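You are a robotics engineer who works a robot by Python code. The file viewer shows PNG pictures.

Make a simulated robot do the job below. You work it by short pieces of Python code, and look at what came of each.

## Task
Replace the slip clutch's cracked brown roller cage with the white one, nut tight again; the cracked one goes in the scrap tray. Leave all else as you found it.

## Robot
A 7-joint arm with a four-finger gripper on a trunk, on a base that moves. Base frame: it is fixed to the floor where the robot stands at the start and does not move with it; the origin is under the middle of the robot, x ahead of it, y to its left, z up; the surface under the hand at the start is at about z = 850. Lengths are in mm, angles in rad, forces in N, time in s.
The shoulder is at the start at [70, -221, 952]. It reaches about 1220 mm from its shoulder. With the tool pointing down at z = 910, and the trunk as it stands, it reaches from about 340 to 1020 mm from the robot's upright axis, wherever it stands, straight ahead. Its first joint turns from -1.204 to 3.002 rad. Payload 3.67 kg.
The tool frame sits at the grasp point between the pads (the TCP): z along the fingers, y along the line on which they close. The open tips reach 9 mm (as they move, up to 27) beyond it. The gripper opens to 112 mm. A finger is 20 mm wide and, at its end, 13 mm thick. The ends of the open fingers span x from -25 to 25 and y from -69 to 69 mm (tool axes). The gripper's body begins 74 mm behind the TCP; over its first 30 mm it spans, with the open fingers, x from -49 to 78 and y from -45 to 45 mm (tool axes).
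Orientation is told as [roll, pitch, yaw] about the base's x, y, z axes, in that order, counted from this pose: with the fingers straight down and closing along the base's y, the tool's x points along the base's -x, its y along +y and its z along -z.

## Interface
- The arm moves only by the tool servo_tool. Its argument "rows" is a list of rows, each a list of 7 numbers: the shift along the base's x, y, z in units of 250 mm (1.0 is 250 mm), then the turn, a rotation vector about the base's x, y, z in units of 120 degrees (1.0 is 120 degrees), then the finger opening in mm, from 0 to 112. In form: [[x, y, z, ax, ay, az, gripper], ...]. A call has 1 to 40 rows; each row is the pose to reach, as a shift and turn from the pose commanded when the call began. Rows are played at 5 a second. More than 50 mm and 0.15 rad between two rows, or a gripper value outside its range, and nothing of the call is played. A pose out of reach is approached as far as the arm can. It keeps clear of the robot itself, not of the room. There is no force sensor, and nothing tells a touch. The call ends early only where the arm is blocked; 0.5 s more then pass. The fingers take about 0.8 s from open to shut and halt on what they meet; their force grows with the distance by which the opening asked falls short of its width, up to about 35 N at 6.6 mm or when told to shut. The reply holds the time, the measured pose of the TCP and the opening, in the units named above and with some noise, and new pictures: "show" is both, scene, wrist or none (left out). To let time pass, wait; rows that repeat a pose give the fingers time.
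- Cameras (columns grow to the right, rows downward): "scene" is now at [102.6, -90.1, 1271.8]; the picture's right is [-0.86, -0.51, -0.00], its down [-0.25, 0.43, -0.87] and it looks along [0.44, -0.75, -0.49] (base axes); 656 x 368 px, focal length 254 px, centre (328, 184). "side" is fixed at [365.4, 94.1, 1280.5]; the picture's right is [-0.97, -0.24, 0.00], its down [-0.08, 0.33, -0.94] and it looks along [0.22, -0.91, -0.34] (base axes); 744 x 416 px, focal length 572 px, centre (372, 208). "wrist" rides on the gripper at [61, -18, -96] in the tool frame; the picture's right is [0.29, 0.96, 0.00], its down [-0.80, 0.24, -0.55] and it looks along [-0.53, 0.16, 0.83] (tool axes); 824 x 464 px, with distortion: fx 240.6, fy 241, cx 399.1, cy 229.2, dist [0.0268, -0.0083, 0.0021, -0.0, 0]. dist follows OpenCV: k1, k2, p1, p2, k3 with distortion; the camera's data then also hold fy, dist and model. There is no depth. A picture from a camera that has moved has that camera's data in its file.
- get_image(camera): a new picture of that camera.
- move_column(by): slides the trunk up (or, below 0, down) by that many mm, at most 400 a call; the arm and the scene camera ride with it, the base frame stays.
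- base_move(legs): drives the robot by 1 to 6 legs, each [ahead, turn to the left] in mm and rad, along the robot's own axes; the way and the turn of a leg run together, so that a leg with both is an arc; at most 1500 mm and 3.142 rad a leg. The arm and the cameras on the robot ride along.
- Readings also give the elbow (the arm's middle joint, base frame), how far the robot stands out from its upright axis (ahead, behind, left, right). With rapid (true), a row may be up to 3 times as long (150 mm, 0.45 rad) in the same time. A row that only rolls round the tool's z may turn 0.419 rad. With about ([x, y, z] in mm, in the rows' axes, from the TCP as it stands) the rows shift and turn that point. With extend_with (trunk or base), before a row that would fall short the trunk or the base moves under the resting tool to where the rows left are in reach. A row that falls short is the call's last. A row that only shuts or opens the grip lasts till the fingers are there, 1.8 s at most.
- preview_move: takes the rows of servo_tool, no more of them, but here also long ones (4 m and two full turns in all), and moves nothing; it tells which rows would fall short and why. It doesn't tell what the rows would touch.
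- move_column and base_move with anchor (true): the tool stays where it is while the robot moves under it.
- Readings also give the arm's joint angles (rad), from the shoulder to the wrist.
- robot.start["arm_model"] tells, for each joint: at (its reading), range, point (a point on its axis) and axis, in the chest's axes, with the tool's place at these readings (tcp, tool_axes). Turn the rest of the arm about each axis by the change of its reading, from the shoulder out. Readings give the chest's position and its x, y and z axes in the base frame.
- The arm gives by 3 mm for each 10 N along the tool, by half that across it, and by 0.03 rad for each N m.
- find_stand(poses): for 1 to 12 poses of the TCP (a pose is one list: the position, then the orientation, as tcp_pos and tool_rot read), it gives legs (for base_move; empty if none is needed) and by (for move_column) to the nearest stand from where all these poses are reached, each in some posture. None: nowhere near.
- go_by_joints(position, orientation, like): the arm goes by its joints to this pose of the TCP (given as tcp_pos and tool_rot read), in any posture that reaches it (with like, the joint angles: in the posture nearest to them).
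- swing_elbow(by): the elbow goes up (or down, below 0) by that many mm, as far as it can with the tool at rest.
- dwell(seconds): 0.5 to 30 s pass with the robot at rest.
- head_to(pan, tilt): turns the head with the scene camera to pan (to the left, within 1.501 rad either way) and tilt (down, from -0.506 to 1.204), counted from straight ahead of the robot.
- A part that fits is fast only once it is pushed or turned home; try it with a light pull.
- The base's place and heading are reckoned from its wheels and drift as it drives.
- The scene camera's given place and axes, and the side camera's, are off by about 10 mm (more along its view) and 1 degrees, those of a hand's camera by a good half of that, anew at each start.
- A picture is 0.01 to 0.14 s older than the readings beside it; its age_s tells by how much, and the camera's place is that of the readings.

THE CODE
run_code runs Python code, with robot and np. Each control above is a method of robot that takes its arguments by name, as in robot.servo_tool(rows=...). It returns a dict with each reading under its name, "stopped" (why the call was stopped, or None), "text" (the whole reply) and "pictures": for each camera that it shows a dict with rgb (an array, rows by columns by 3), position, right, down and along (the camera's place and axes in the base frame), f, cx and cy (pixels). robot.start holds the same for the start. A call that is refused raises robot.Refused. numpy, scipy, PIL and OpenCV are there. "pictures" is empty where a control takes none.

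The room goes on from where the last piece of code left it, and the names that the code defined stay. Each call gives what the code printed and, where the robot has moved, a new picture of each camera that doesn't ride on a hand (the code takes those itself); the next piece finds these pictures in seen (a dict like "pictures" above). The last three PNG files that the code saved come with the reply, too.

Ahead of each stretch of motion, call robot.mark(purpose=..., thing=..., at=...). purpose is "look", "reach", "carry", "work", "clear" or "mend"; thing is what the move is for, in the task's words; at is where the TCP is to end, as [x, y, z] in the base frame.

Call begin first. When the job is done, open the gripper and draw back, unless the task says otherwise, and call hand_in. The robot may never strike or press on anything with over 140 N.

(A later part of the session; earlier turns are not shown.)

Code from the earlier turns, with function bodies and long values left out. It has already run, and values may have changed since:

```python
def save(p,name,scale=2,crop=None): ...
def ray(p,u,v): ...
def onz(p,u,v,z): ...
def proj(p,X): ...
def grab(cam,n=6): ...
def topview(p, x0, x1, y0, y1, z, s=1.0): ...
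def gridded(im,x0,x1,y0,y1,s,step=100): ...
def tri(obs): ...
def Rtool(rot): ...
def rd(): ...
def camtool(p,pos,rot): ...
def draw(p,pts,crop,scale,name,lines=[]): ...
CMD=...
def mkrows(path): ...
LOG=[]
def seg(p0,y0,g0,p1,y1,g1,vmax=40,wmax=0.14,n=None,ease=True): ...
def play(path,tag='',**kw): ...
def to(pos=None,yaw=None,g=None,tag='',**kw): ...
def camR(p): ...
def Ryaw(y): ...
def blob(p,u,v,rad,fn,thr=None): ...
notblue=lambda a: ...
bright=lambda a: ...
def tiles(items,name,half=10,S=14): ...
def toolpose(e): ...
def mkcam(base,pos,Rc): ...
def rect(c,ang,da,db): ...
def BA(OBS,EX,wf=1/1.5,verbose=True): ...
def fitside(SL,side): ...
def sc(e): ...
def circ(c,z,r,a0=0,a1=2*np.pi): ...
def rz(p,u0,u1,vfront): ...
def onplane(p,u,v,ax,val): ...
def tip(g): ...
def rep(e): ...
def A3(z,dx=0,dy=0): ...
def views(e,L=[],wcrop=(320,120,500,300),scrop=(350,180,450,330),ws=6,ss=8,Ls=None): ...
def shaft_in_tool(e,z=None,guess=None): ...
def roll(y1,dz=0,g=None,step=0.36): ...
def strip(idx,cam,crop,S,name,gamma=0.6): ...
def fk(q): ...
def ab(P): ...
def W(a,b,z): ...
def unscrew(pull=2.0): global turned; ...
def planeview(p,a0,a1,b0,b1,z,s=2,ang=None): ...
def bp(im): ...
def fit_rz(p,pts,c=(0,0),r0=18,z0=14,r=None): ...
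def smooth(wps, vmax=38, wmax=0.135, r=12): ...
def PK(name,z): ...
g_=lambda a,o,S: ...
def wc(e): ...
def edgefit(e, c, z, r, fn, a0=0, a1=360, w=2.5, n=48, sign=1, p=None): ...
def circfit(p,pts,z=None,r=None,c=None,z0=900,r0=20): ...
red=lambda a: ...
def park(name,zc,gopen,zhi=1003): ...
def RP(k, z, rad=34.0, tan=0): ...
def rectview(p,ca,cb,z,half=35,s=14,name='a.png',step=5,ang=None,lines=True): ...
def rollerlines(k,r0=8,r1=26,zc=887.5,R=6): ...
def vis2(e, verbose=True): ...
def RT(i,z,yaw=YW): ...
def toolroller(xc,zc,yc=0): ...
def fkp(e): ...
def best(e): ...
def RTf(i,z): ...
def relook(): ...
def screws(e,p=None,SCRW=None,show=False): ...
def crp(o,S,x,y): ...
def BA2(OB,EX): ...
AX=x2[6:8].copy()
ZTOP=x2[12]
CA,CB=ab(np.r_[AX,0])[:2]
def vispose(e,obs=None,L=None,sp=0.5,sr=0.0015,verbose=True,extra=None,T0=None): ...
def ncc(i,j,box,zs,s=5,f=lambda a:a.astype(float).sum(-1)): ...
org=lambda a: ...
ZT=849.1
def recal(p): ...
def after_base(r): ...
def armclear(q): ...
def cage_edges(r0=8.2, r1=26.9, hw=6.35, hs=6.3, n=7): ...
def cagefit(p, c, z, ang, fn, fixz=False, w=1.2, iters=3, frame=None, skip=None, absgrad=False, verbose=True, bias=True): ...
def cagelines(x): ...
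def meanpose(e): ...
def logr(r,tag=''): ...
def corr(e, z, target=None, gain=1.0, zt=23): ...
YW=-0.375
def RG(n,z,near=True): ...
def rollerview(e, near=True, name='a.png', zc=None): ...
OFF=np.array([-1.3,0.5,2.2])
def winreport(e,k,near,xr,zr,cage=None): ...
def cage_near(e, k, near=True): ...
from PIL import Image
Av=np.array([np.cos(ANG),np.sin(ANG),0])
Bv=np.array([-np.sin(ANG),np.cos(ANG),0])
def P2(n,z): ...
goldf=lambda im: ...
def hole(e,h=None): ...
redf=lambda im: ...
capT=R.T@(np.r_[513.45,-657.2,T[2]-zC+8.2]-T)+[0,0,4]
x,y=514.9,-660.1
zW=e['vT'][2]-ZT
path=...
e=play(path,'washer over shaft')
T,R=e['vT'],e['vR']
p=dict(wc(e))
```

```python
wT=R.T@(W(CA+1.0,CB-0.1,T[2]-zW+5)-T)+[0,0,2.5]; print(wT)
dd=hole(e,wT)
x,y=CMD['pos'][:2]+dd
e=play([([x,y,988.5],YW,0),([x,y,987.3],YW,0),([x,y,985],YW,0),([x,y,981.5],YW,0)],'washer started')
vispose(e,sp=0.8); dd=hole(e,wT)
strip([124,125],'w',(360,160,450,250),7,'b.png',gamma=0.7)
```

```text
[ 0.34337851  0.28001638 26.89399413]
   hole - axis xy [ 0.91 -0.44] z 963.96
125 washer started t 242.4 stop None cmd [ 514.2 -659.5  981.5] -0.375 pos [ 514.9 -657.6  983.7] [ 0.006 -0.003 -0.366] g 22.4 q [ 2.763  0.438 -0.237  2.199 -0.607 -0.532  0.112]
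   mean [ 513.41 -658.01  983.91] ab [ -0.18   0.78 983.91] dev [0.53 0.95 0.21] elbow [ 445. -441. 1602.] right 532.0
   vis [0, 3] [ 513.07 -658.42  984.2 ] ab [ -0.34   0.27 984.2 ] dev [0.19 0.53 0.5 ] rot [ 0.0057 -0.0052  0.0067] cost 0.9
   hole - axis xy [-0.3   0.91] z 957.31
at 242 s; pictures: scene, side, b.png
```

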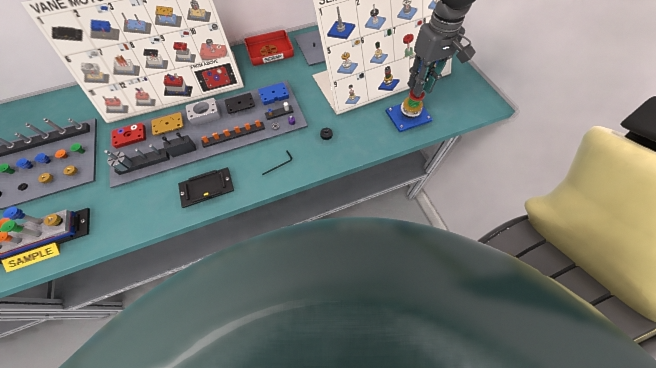

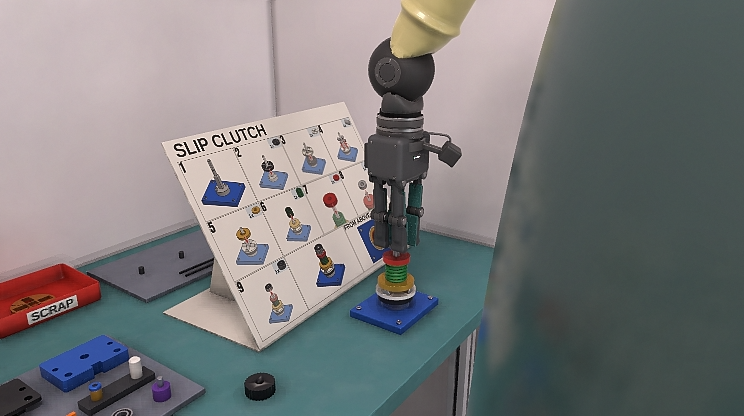

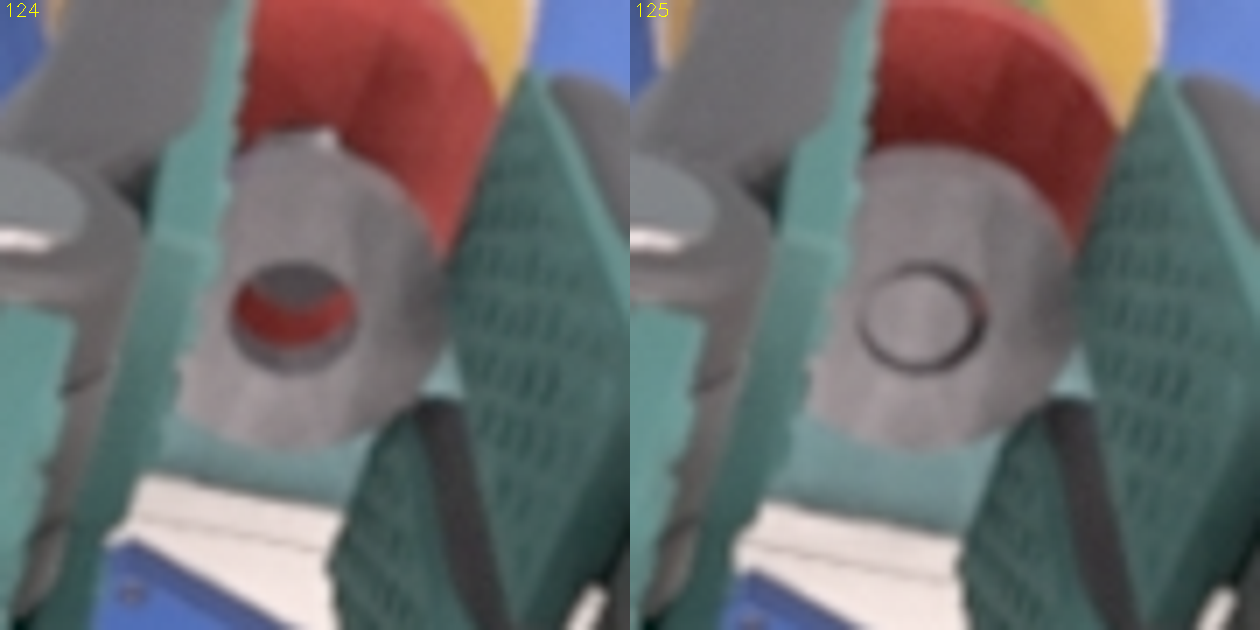

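```python
x,y=514.3,-660.0
e=play([([x,y,978],YW,0),([x,y,973],YW,0),([x,y,969],YW,0),([x,y,966.8],YW,0)],'washer seated')
vispose(e,sp=0.8); dd=hole(e,wT)
strip([16,126],'w',(360,160,450,250),7,'a.png',gamma=0.7)
for i in range(0,15): print(i,LOG[i]['tag'],np.round(LOG[i]['cmd'],1),round(float(LOG[i]['yaw']),3),LOG[i]['gc'],LOG[i]['g'],np.round(LOG[i]['pos'],1),np.round(LOG[i]['rot'],3), np.round(LOG[i]['q'],2))
```

```text
126 washer seated t 243.5 stop None cmd [ 514.3 -660.   966.8] -0.375 pos [ 514.4 -659.1  970.2] [ 0.006 -0.003 -0.366] g 22.4 q [ 2.735  0.442 -0.236  2.199 -0.623 -0.504  0.124]
   mean [ 513.25 -658.92  970.27] ab [  0.01  -0.13 970.27] dev [0.25 0.58 1.27] elbow [ 457. -445. 1598.] right 535.0
   vis [0, 3] [ 512.63 -659.13  970.52] ab [ -0.5   -0.55 970.52] dev [-0.37  0.37  1.52] rot [ 0.006  -0.0047  0.0051] cost 0.7
   hole - axis xy [-0.75  0.22] z 943.63
0 back [ 680.7 -768.6 1347. ] -0.406 112.0 112.1 [ 680.7 -768.6 1347. ] [ 0.002  0.    -0.406] [ 2.74  0.13 -0.31  1.38  0.   -1.34 -0.34]
1 A [ 530. -665. 1130.] -1.5 80.0 80.1 [ 529.  -665.5 1130.2] [ 0.003  0.002 -1.5  ] [ 2.78 -0.1  -0.52  2.09  0.36 -0.81  0.37]
2 B [ 517. -661. 1060.] -2.6 66.0 66.8 [ 517.5 -660.7 1062.5] [-0.004  0.001 -2.597] [ 2.58 -0.24 -0.66  2.16  0.74 -0.8   1.11]
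3 C [ 515. -660. 1012.] -3.8 56.0 56.6 [ 516.6 -659.6 1013. ] [-0.001  0.     2.482] [ 2.5  -0.23 -0.65  2.18  0.86 -0.73  2.22]
4 at nut [ 512.3 -658.3  972.5] -4.3 50.0 49.9 [ 512.4 -659.4  974.4] [0.001 0.001 1.983] [ 2.4  -0.26 -0.69  2.19  1.03 -0.74  2.58]
5 grip nut [ 512.8 -657.2  972.5] -4.3 0 34.4 [ 512.6 -657.9  974.2] [0.003 0.003 1.983] [ 2.4  -0.27 -0.69  2.19  1.03 -0.74  2.58]
6 unscrew 1a [ 512.8 -657.2  973.5] -1.5 0.0 33.9 [ 513.9 -658.   975.5] [ 0.002 -0.003 -1.497] [ 2.66  0.19 -0.35  2.19  0.   -0.43  0.69]
7 unscrew 1b [ 512.8 -657.2  974.3] 2.0 0.0 33.9 [ 514.4 -658.4  976.5] [0.    0.004 2.005] [ 2.8   0.86  0.    2.2  -1.18 -0.89 -1.8 ]
8 unscrew [ 512.7 -657.7  976.9] 1.45 0.0 33.5 [ 513.4 -656.2  976.1] [-0.002  0.003  1.454] [ 2.8   0.77 -0.05  2.2  -1.1  -0.8  -1.3 ]
9 unscrew [ 512.7 -657.7  978.1] 1.35 0.0 33.5 [ 513.4 -656.3  976.4] [-0.002  0.006  1.353] [ 2.79  0.77 -0.05  2.2  -1.1  -0.8  -1.2 ]
10 unscrew [ 512.7 -657.7  979.7] 1.35 0.0 33.6 [ 512.3 -656.9  980.7] [ 0.    -0.001  1.348] [ 2.8   0.78 -0.04  2.19 -1.09 -0.82 -1.2 ]
11 nut lifted [ 512.7 -657.7 1011.7] 1.3 0.0 33.6 [ 512.2 -656.5 1013.4] [-0.001 -0.002  1.303] [ 2.87  0.77 -0.05  2.19 -1.04 -0.87 -1.19]
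12 nut down [ 630.8 -430.6  875. ] -0.372 0.0 33.6 [ 630.1 -430.1  877.9] [ 0.001 -0.001 -0.368] [ 2.44  0.    0.12  2.22 -0.35 -0.24  0.39]
13 release nut [ 630.8 -430.6  875.5] -0.372 44 43.5 [ 630.1 -430.5  877.5] [ 0.003 -0.001 -0.368] [ 2.44  0.    0.12  2.22 -0.35 -0.24  0.39]
14 over washer [ 512.3 -658.3  996.5] -0.372 38.0 37.7 [ 513.8 -658.1  996.9] [ 0.004  0.    -0.367] [ 2.78  0.41 -0.24  2.19 -0.55 -0.55  0.06]
at 244 s; pictures: scene, side, a.png
```

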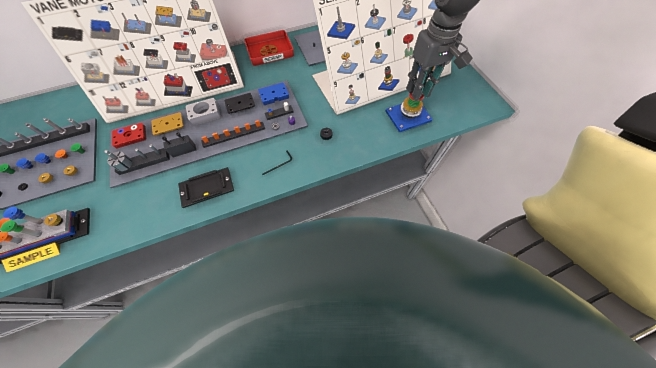

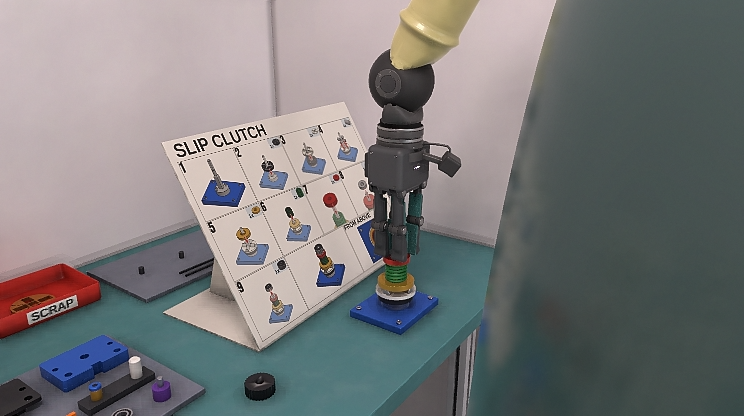

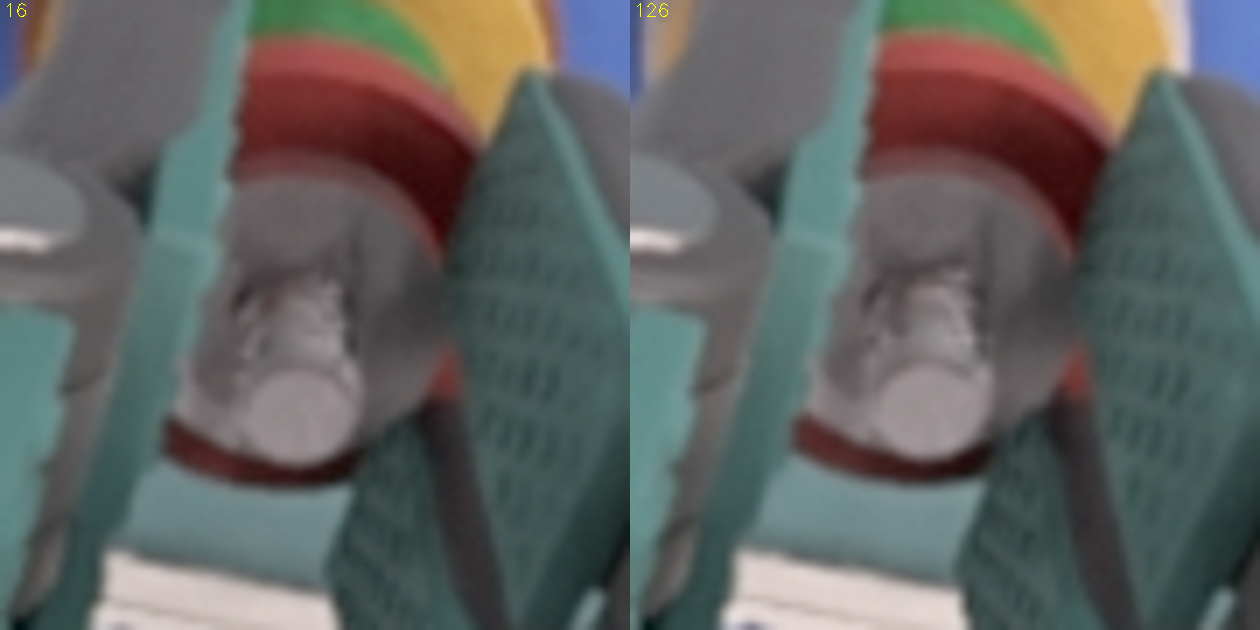

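```python
p=CMD['pos'].copy()
robot.mark(purpose='clear',thing='washer',at=list(W(CA+4,CB+2,994)))
e=play([(p+[0,0,1.2],YW,22.5),(p+[0,0,1.8],YW,28),(p+[0,0,3],YW,35),(p+[0,0,13],YW,40),(W(CA+4,CB+2,994)-OFF,YW,44)],'washer released')
robot.mark(purpose='reach',thing='nut',at=list(P2('nut',878.3)+OFF))
path=smooth([(W(CA+10,CB+55,994)-OFF,YW,48),(W(CA+23,CB+225,935)-OFF,YW,48),(P2('nut',908),YW,48,30),(P2('nut',890),YW,48,16),(P2('nut',878.3),YW,48,10)])
e=play(path,'at nut')
vispose(e,sp=0.8)
p=dict(wc(e)); p['rgb']=np.clip((p['rgb']/255.)**0.55*255,0,255).astype(np.uint8)
rectview(p,*ab(e['vT'])[:2],863.1,half=24,s=18,name='a.png',step=4);
strip([14,128],'s',(360,230,440,320),8,'b.png',gamma=0.8)
```

```text
127 washer released t 245.2 stop None cmd [ 519.  -658.9  991.8] -0.375 pos [ 518.5 -658.   994.6] [ 0.008 -0.003 -0.366] g 43.6 q [ 2.779  0.44  -0.229  2.192 -0.602 -0.557  0.112]
   mean [ 516.95 -658.26  994.38] ab [  3.21   1.83 994.38] dev [-0.8   0.13  0.38] elbow [ 439. -441. 1607.] right 533.0
128 at nut t 247.8 stop None cmd [ 630.3 -431.6  876.1] -0.375 pos [ 630.7 -428.3  879. ] [ 0.004  0.    -0.37 ] g 48.5 q [ 2.45   0.023  0.126  2.238 -0.408 -0.237  0.452]
   mean [ 629.53 -428.34  879.2 ] ab [ 24.82 256.91 879.2 ] dev [0.48 2.72 0.9 ] elbow [ 606. -225. 1559.] right 300.0
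   vis [] [ 629.53 -428.34  879.2 ] ab [ 24.82 256.91 879.2 ] dev [0.48 2.72 0.9 ] rot [ 0.0045 -0.0026  0.0045] cost 0.0
at 248 s; pictures: scene, side, a.png, b.png
```

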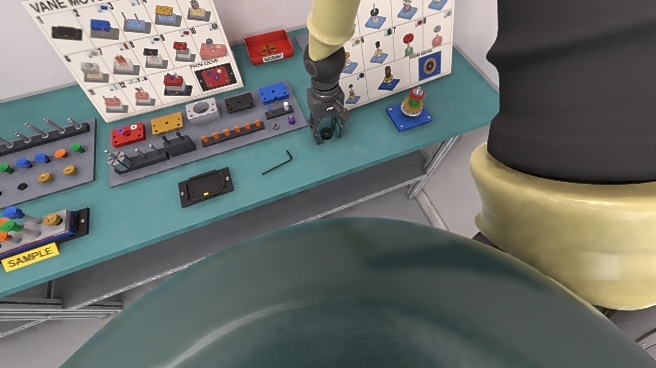

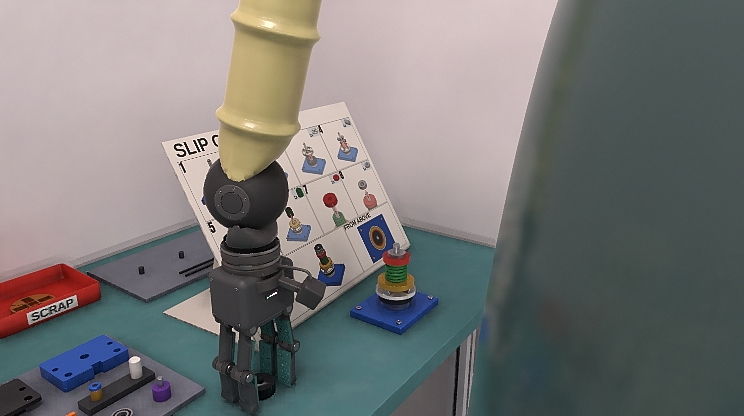

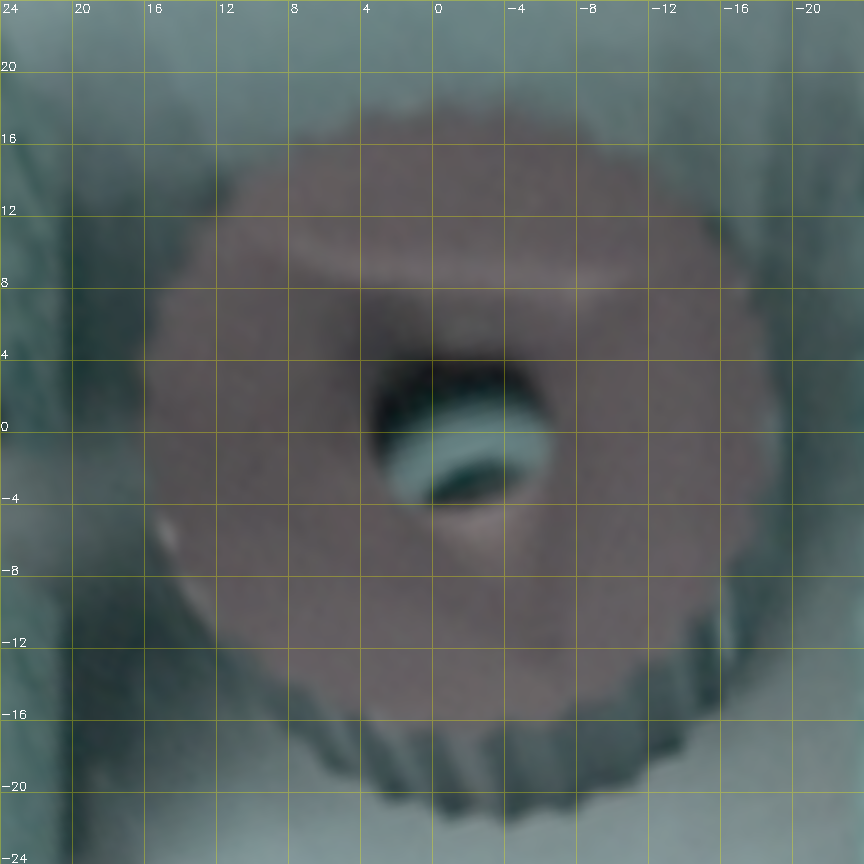

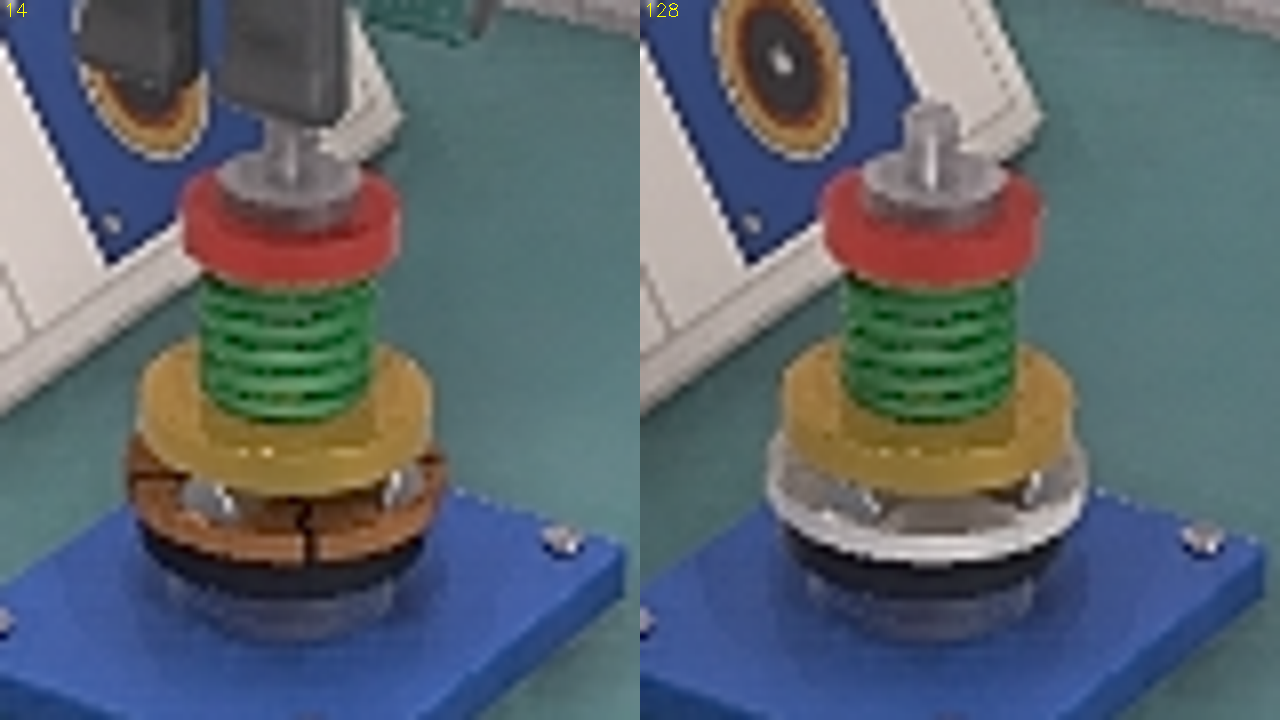

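```python
p=CMD['pos']+0.6*Av-1.6*Bv+[0,0,-0.8]
e=play([(p,YW,43),(p,YW,38),(p,YW,30),(p,YW,0),(p,YW,0)],'grip nut')
vispose(e,sp=0.8); zN=e['vT'][2]-ZT; print('nut bottom below TCP',zN)
assert 32<e['g']<36
YN=1.35
robot.mark(purpose='carry',thing='nut onto the shaft',at=[AX[0],AX[1],980])
path=smooth([(p+[0,0,14],YW,0,14),(W(CA+20,CB+205,945)-OFF,YW+0.55,0),(W(CA+7,CB+60,998)-OFF,YN-0.35,0),(A3(998,1.0,6),YN,0,30),(A3(991,0.0,-0.8),YN,0,8)])
e=play(path,'nut over shaft')
vispose(e,sp=0.8)
T,R=e['vT'],e['vR']
p=dict(wc(e)); p['rgb']=np.clip((p['rgb']/255.)**0.55*255,0,255).astype(np.uint8)
Image.fromarray(np.hstack([rectview(p,CA,CB,T[2]-zN+14,half=24,s=16,name=None,step=4)])).save('a.png')
strip([11,129,130],'w',(350,155,460,260),5,'b.png',gamma=0.55)
draw(sc(e),[],(360,200,440,300),8,'c.png',[]);
```

```text
129 grip nut t 249.6 stop None cmd [ 630.3 -433.3  875.3] -0.375 pos [ 629.7 -430.8  877.2] [ 0.004  0.    -0.372] g 32.9 q [ 2.447  0.028  0.122  2.234 -0.41  -0.237  0.447]
   mean [ 629.18 -430.95  878.31] ab [ 25.44 254.35 878.31] dev [0.15 1.82 0.81] elbow [ 606. -224. 1559.] right 300.0
   vis [] [ 629.18 -430.95  878.31] ab [ 25.44 254.35 878.31] dev [0.15 1.82 0.81] rot [ 0.0049 -0.0015  0.0032] cost 0.0
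nut bottom below TCP 29.209713640208292
130 nut over shaft t 253.3 stop None cmd [ 514.6 -660.1  988.8] 1.35 pos [ 514.4 -658.7  988.4] [0.004 0.003 1.354] g 32.9 q [ 2.829  0.813 -0.037  2.194 -1.11  -0.869 -1.19 ]
   mean [ 513.43 -659.18  988.4 ] ab [  0.27  -0.3  988.4 ] dev [ 0.14  0.42 -2.6 ] elbow [ 384. -590. 1513.] right 697.0
   vis [2, 3] [ 512.72 -659.59  989.24] ab [ -0.25  -0.95 989.24] dev [-0.58  0.   -1.76] rot [-0.0015  0.007   0.0028] cost 1.9
at 253 s; pictures: scene, side, a.png, b.png, c.png
```

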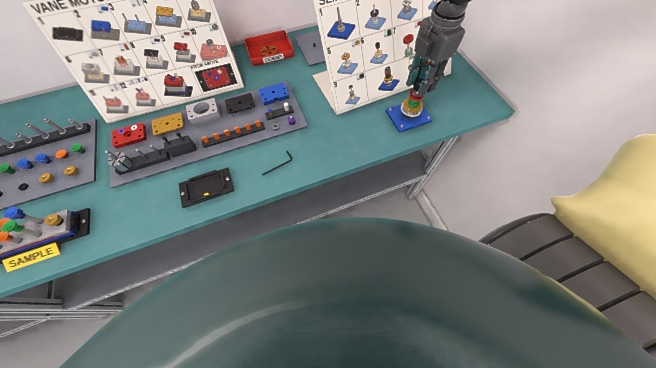

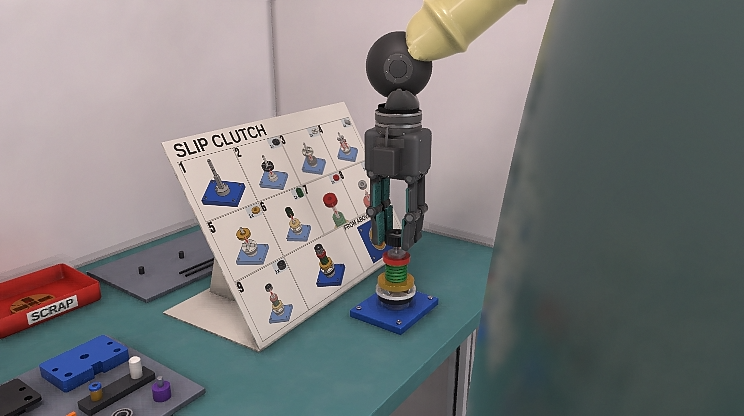

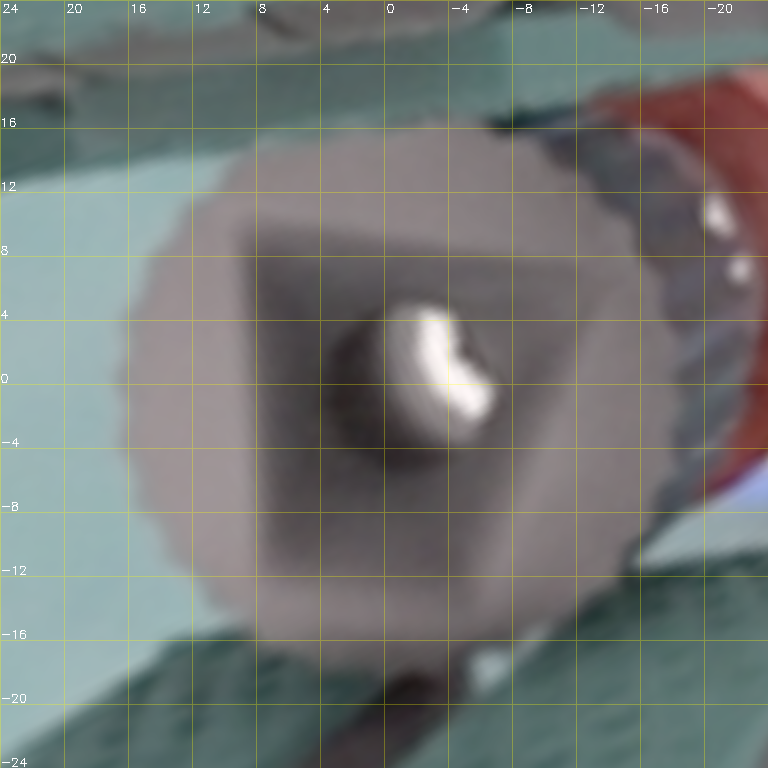

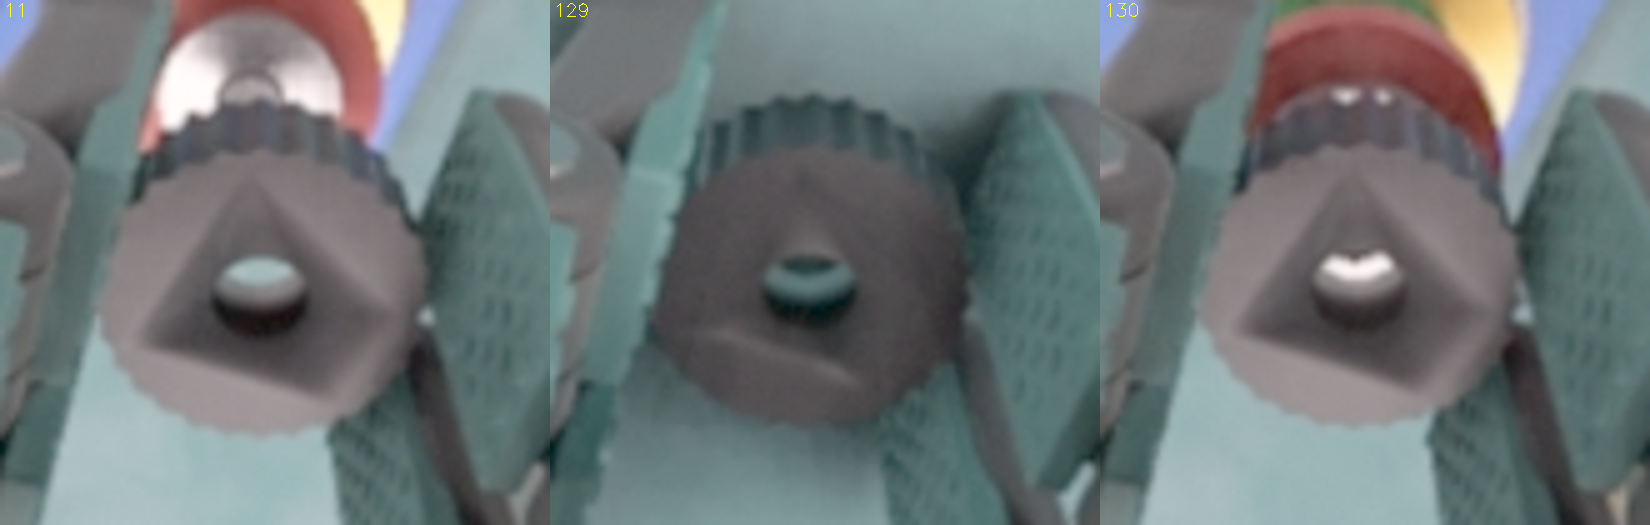

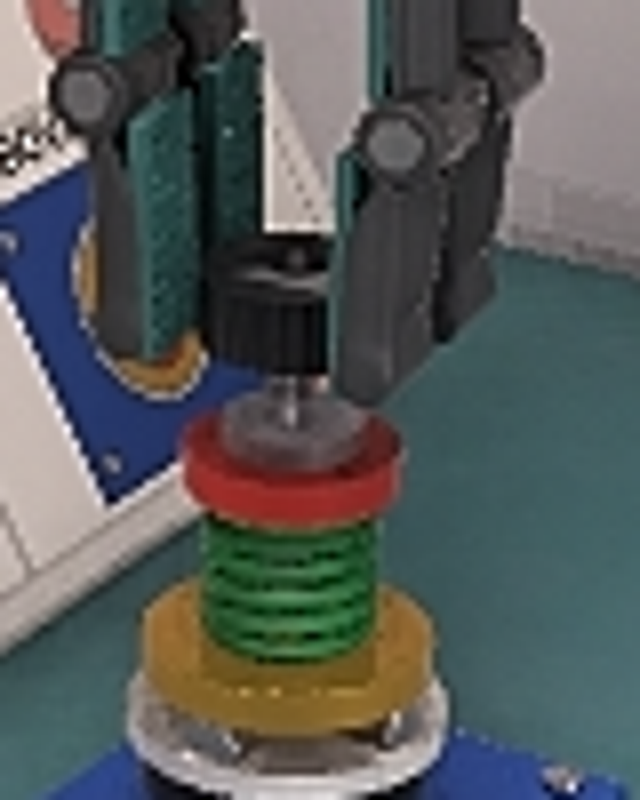

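```python
nT=np.array([0,0,22.])
dd=hole(e,nT)
x,y=CMD['pos'][:2]+dd*0.9
e=play([([x,y,988.8],YN,0),([x,y,987.8],YN,0),([x,y,986],YN,0),([x,y,983.5],YN,0)],'nut started')
vispose(e,sp=0.8); dd=hole(e,nT)
strip([10,130,131],'w',(350,155,460,260),5,'b.png',gamma=0.55)
strip([10,130,131],'s',(365,215,435,290),7,'c.png',gamma=0.7)
```

```text
hole - axis xy [-0.73 -0.83] z 967.24
131 nut started t 254.4 stop None cmd [ 515.3 -659.4  983.5] 1.35 pos [ 515.1 -659.   984.5] [0.006 0.001 1.352] g 32.9 q [ 2.819  0.81  -0.035  2.196 -1.115 -0.86  -1.183]
   mean [ 514.07 -658.44  984.38] ab [  0.59   0.62 984.38] dev [ 0.12  0.41 -1.32] elbow [ 384. -588. 1511.] right 697.0
   vis [2, 3] [ 513.47 -658.73  984.69] ab [  0.14   0.13 984.69] dev [-0.48  0.13 -1.01] rot [0.0006 0.0082 0.0012] cost 0.5
   hole - axis xy [-0.    0.08] z 962.69
at 254 s; pictures: scene, side, b.png, c.png
```

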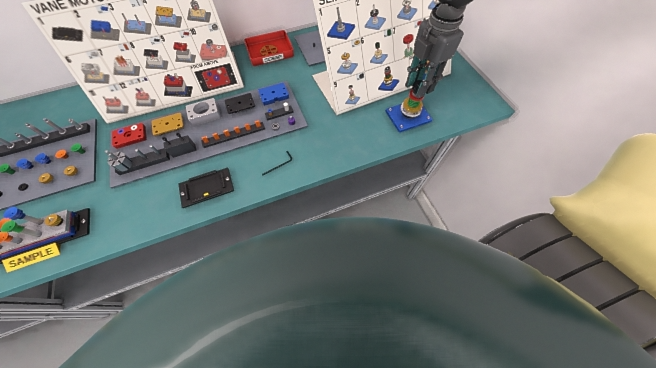

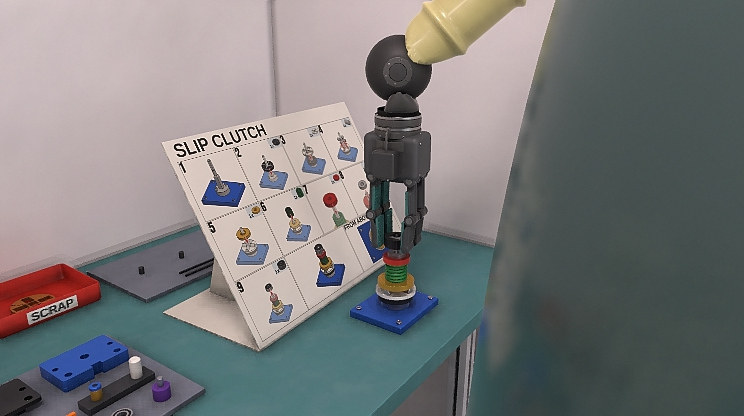

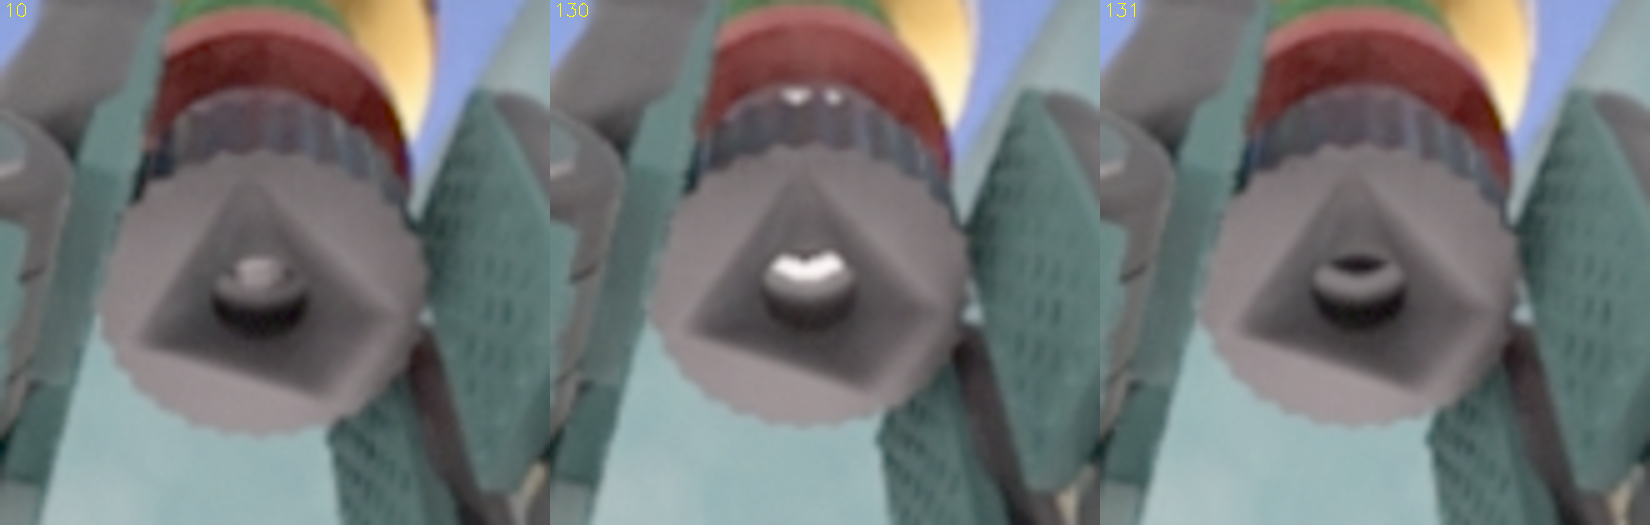

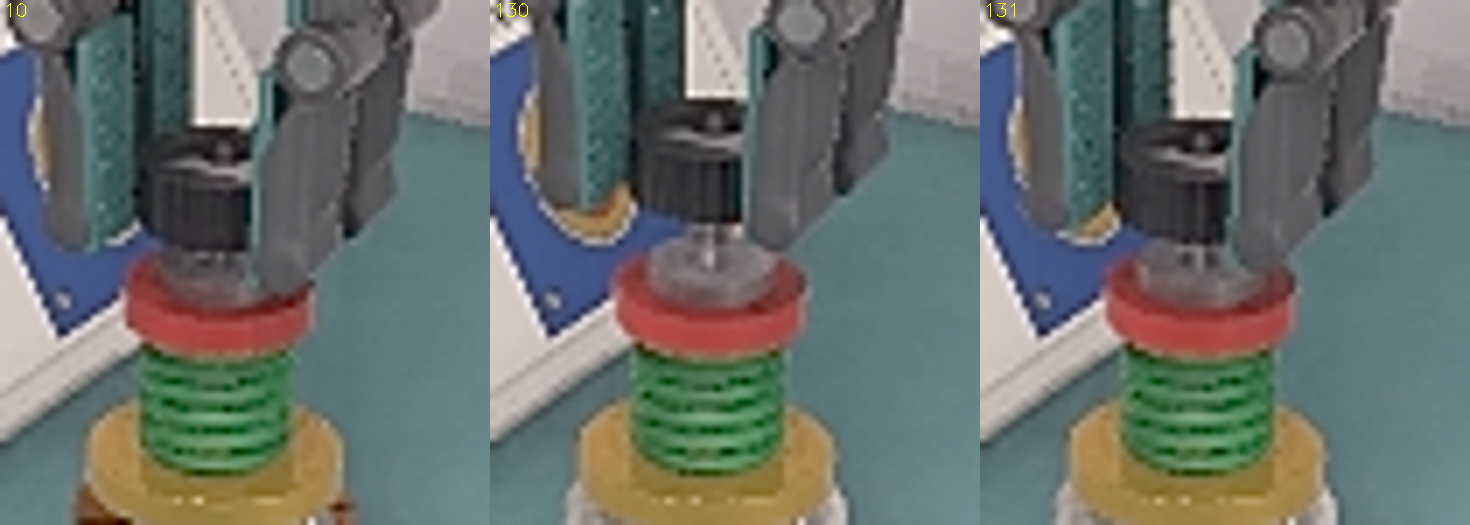

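```python
x,y=CMD['pos'][:2]
e=play([([x,y,981.5],YN,0),([x,y,979],YN,0),([x,y,977],YN,0)],'nut on thread')
vispose(e,sp=0.8); dd=hole(e,nT)
strip([9,10,131,132],'w',(365,170,445,250),5,'b.png',gamma=0.55)
strip([9,10,131,132],'s',(365,215,435,290),6,'c.png',gamma=0.7)
for i in (4,5,6,7,8,9,10):
    ee=dict(LOG[i]); ee.pop('vp',None); print(i,end=''); vispose(ee,sp=0.8)
```

```text
132 nut on thread t 255.3 stop None cmd [ 515.3 -659.4  977. ] 1.35 pos [ 514.  -657.2  979.9] [0.004 0.003 1.352] g 32.9 q [ 2.808  0.808 -0.037  2.196 -1.122 -0.848 -1.18 ]
   mean [ 513.62 -658.3   979.42] ab [  0.12   0.59 979.42] dev [-0.33  0.56  0.22] elbow [ 389. -588. 1509.] right 696.0
   vis [2, 3] [ 513.3  -658.67  979.76] ab [ -0.04   0.12 979.76] dev [-0.65  0.18  0.56] rot [-0.0014  0.0076  0.0021] cost 0.8
   hole - axis xy [-0.16  0.09] z 957.76
4   vis [1, 2, 3] [ 512.87 -659.69  973.91] ab [ -0.07  -0.98 973.91] dev [ 1.82 -1.91 -0.79] rot [-0.0014  0.002   0.0015] cost 2.3
5   vis [1, 2, 3] [ 513.44 -658.53  974.93] ab [  0.04   0.3  974.93] dev [ 1.9  -1.8   0.23] rot [-0.0042  0.0008  0.0014] cost 2.1
6   vis [0, 1] [ 513.41 -658.65  975.3 ] ab [  0.06   0.18 975.3 ] dev [ 1.87 -1.92 -0.4 ] rot [-0.0034 -0.0022  0.0027] cost 3.3
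7   vis [1, 2, 3] [ 513.33 -658.55  976.09] ab [ -0.05   0.24 976.09] dev [ 1.78 -1.82 -0.41] rot [-0.0056 -0.0001  0.0034] cost 4.8
8   vis [2, 3] [ 513.44 -658.29  976.57] ab [ -0.05   0.53 976.57] dev [ 2.04 -1.09 -2.55] rot [-0.0032  0.0007  0.0032] cost 4.8
9   vis [2, 3] [ 513.33 -658.32  976.65] ab [ -0.13   0.46 976.65] dev [ 1.93 -1.12 -3.63] rot [-0.0056  0.0015  0.002 ] cost 6.2
10   vis [2, 3] [ 513.23 -657.85  981.34] ab [ -0.4    0.86 981.34] dev [ 1.83 -0.65 -0.6 ] rot [ 0.0002  0.0016 -0.0025] cost 3.1
at 255 s; pictures: scene, side, b.png, c.png
```

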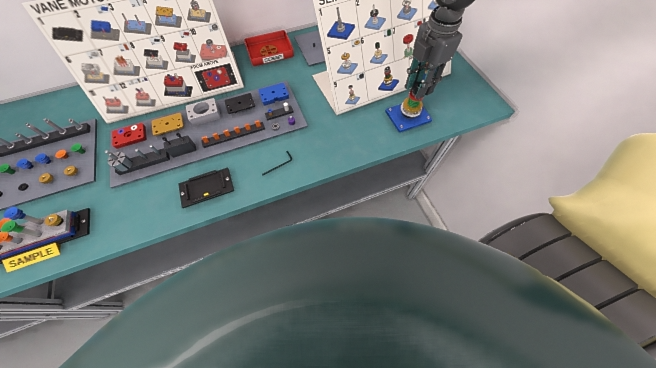

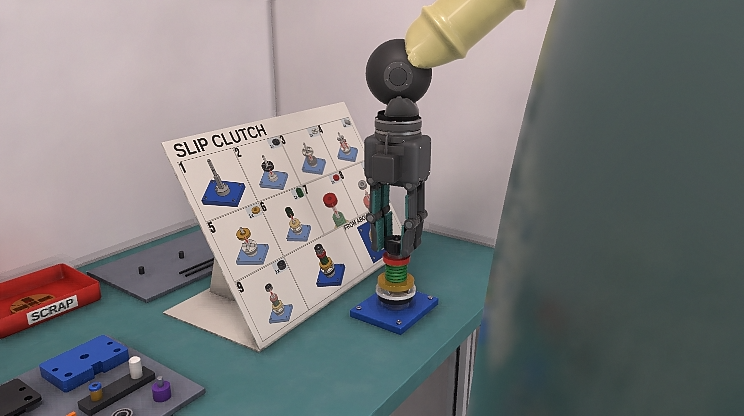

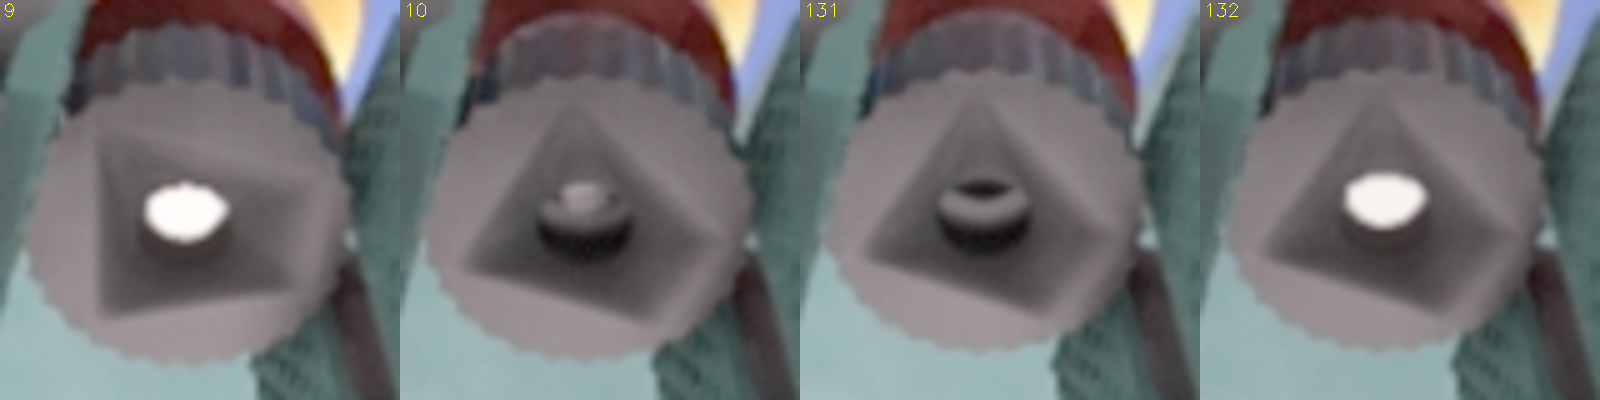

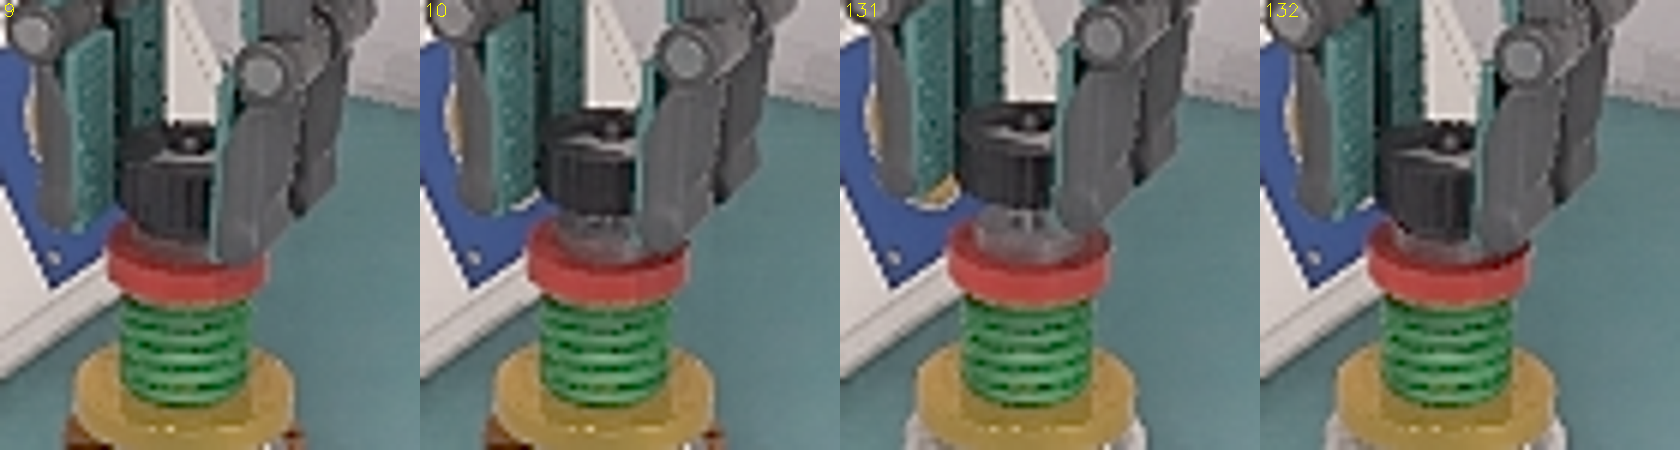

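```python
robot.mark(purpose='work',thing='screw the nut on',at=[AX[0],AX[1],975])
def stroke(y1,z1,xy=None,g=0,step=0.36,zs=None):
    y0=CMD['yaw']; n=int(np.ceil(abs(y1-y0)/step))+1
    p1=np.r_[CMD['pos'][:2] if xy is None else xy,z1]
    rows=seg(CMD['pos'],y0,g,p1,y1,g,n=n)
    return rows
rows=stroke(-4.45,974.4,xy=(515.0,-659.2))
# take the first part of the drop early: the hand rides about 1.5 mm higher once the wrist is past its end
rows=[(np.r_[r[0][:2],np.interp(-r[1],[-1.35,0.4,4.45],[977,975.3,974.4])],r[1],r[2]) for r in rows]
e=play(rows,'screw 1')
vispose(e,sp=0.8); dd=hole(e,nT)
strip([5,132,133],'w',(365,170,445,250),6,'b.png',gamma=0.55)
strip([5,132,133],'s',(365,215,435,290),7,'c.png',gamma=0.7)
```

```text
133 screw 1 t 259.4 stop None cmd [ 515.  -659.2  974.4] -4.45 pos [ 514.2 -657.2  978.1] [0.001 0.002 1.84 ] g 32.9 q [ 2.433 -0.232 -0.665  2.199  0.983 -0.702  2.765]
   mean [ 513.6  -658.09  977.74] ab [  0.03   0.78 977.74] dev [-0.1   0.61  1.14] elbow [ 605. -115. 1552.] right 493.0
   vis [1, 2, 3] [ 513.28 -658.79  978.75] ab [ -0.01   0.01 978.75] dev [-0.42 -0.09  2.15] rot [-0.002   0.0006  0.007 ] cost 1.8
   hole - axis xy [-0.02 -0.03] z 956.75
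at 259 s; pictures: scene, side, b.png, c.png
```

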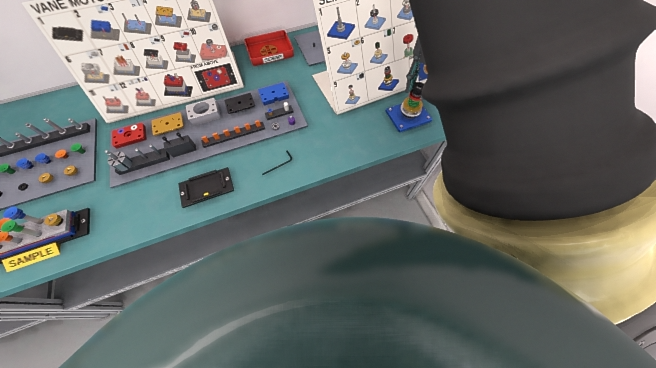

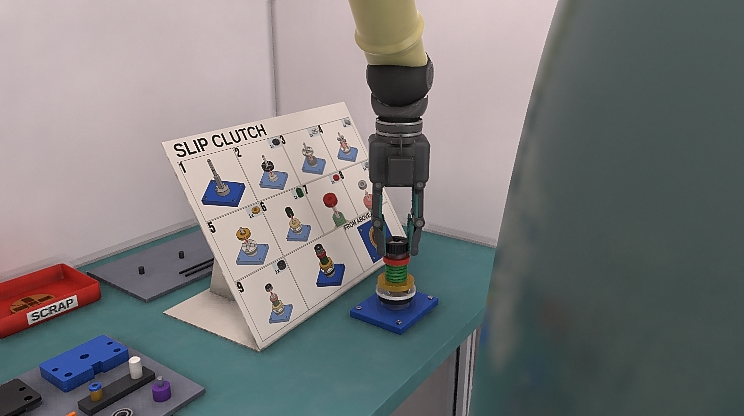

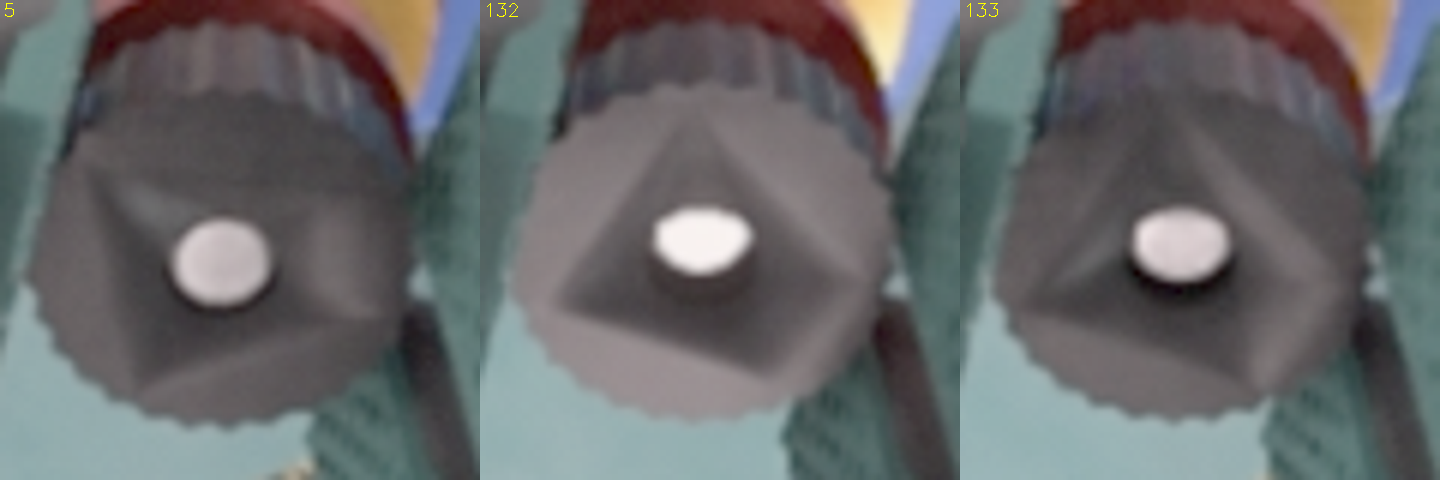

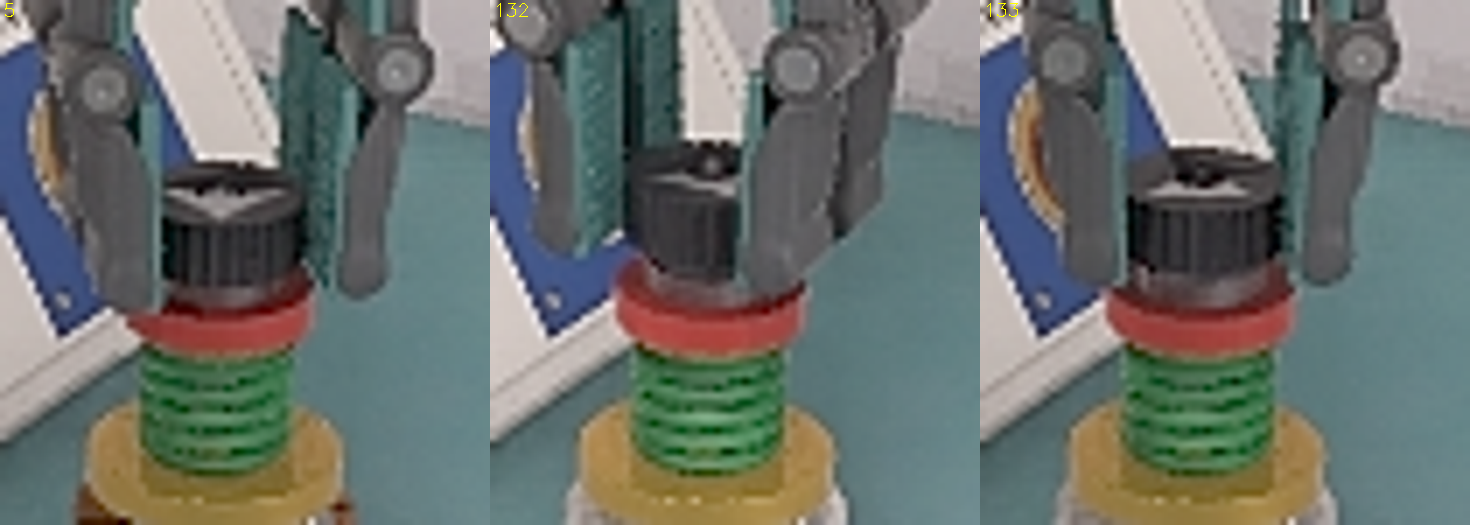

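```python
def regrip(z):
    p=CMD['pos'].copy(); y0=CMD['yaw']
    rows=[(p,y0,48)]
    n=int(np.ceil(abs(YN-y0)/0.38))+1
    rows+=seg(p,y0,48,np.array([515.3,-659.4,z]),YN,48,n=n)
    q=np.array([515.3,-659.4,z])
    rows+=[(q,YN,0)]
    return rows
def tighten(y1,z0,drop=1.25,step=0.36):
    rows=stroke(y1,z0,xy=(515.0,-659.2),step=step)
    return [(np.r_[r[0][:2],z0-np.interp(-r[1],[-1.35,0.4],[0,1.4])-drop*(YN-r[1])/(2*np.pi)],r[1],r[2]) for r in rows]
e=play(regrip(975.6),'regrip 2')
vispose(e,sp=0.8); dd=hole(e,nT)
assert 31<e['g']<36
e=play(tighten(-4.45,975.6),'screw 2')
vispose(e,sp=0.8); dd=hole(e,nT)
strip([5,134,135],'w',(365,170,445,250),6,'b.png',gamma=0.55)
strip([5,133,135],'s',(365,215,435,290),7,'c.png',gamma=0.7)
```

```text
134 regrip 2 t 264.5 stop None cmd [ 515.3 -659.4  975.6] 1.35 pos [ 514.6 -657.2  978.5] [ 0.005 -0.001  1.356] g 32.9 q [ 2.808  0.82  -0.033  2.197 -1.131 -0.852 -1.178]
   mean [ 513.82 -657.68  977.67] ab [  0.09   1.23 977.67] dev [-0.18  1.22 -0.13] elbow [ 387. -593. 1505.] right 700.0
   vis [2, 3] [ 513.49 -658.43  977.55] ab [  0.05   0.41 977.55] dev [-0.51  0.47 -0.25] rot [0.0019 0.0054 0.0054] cost 0.8
   hole - axis xy [0.08 0.41] z 955.55
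135 screw 2 t 268.5 stop None cmd [ 515.  -659.2  973. ] -4.45 pos [ 515.  -658.2  976.3] [0.007 0.005 1.834] g 32.9 q [ 2.424 -0.241 -0.668  2.199  0.99  -0.705  2.77 ]
   mean [ 513.85 -658.08  975.92] ab [  0.25   0.87 975.92] dev [0.15 0.62 0.68] elbow [ 609. -118. 1550.] right 492.0
   vis [1, 2, 3] [ 513.37 -658.37  976.34] ab [ -0.08   0.42 976.34] dev [-0.33  0.33  1.1 ] rot [-0.0057  0.0062 -0.0007] cost 1.1
   hole - axis xy [-0.06  0.3 ] z 954.34
at 268 s; pictures: scene, side, b.png, c.png
```

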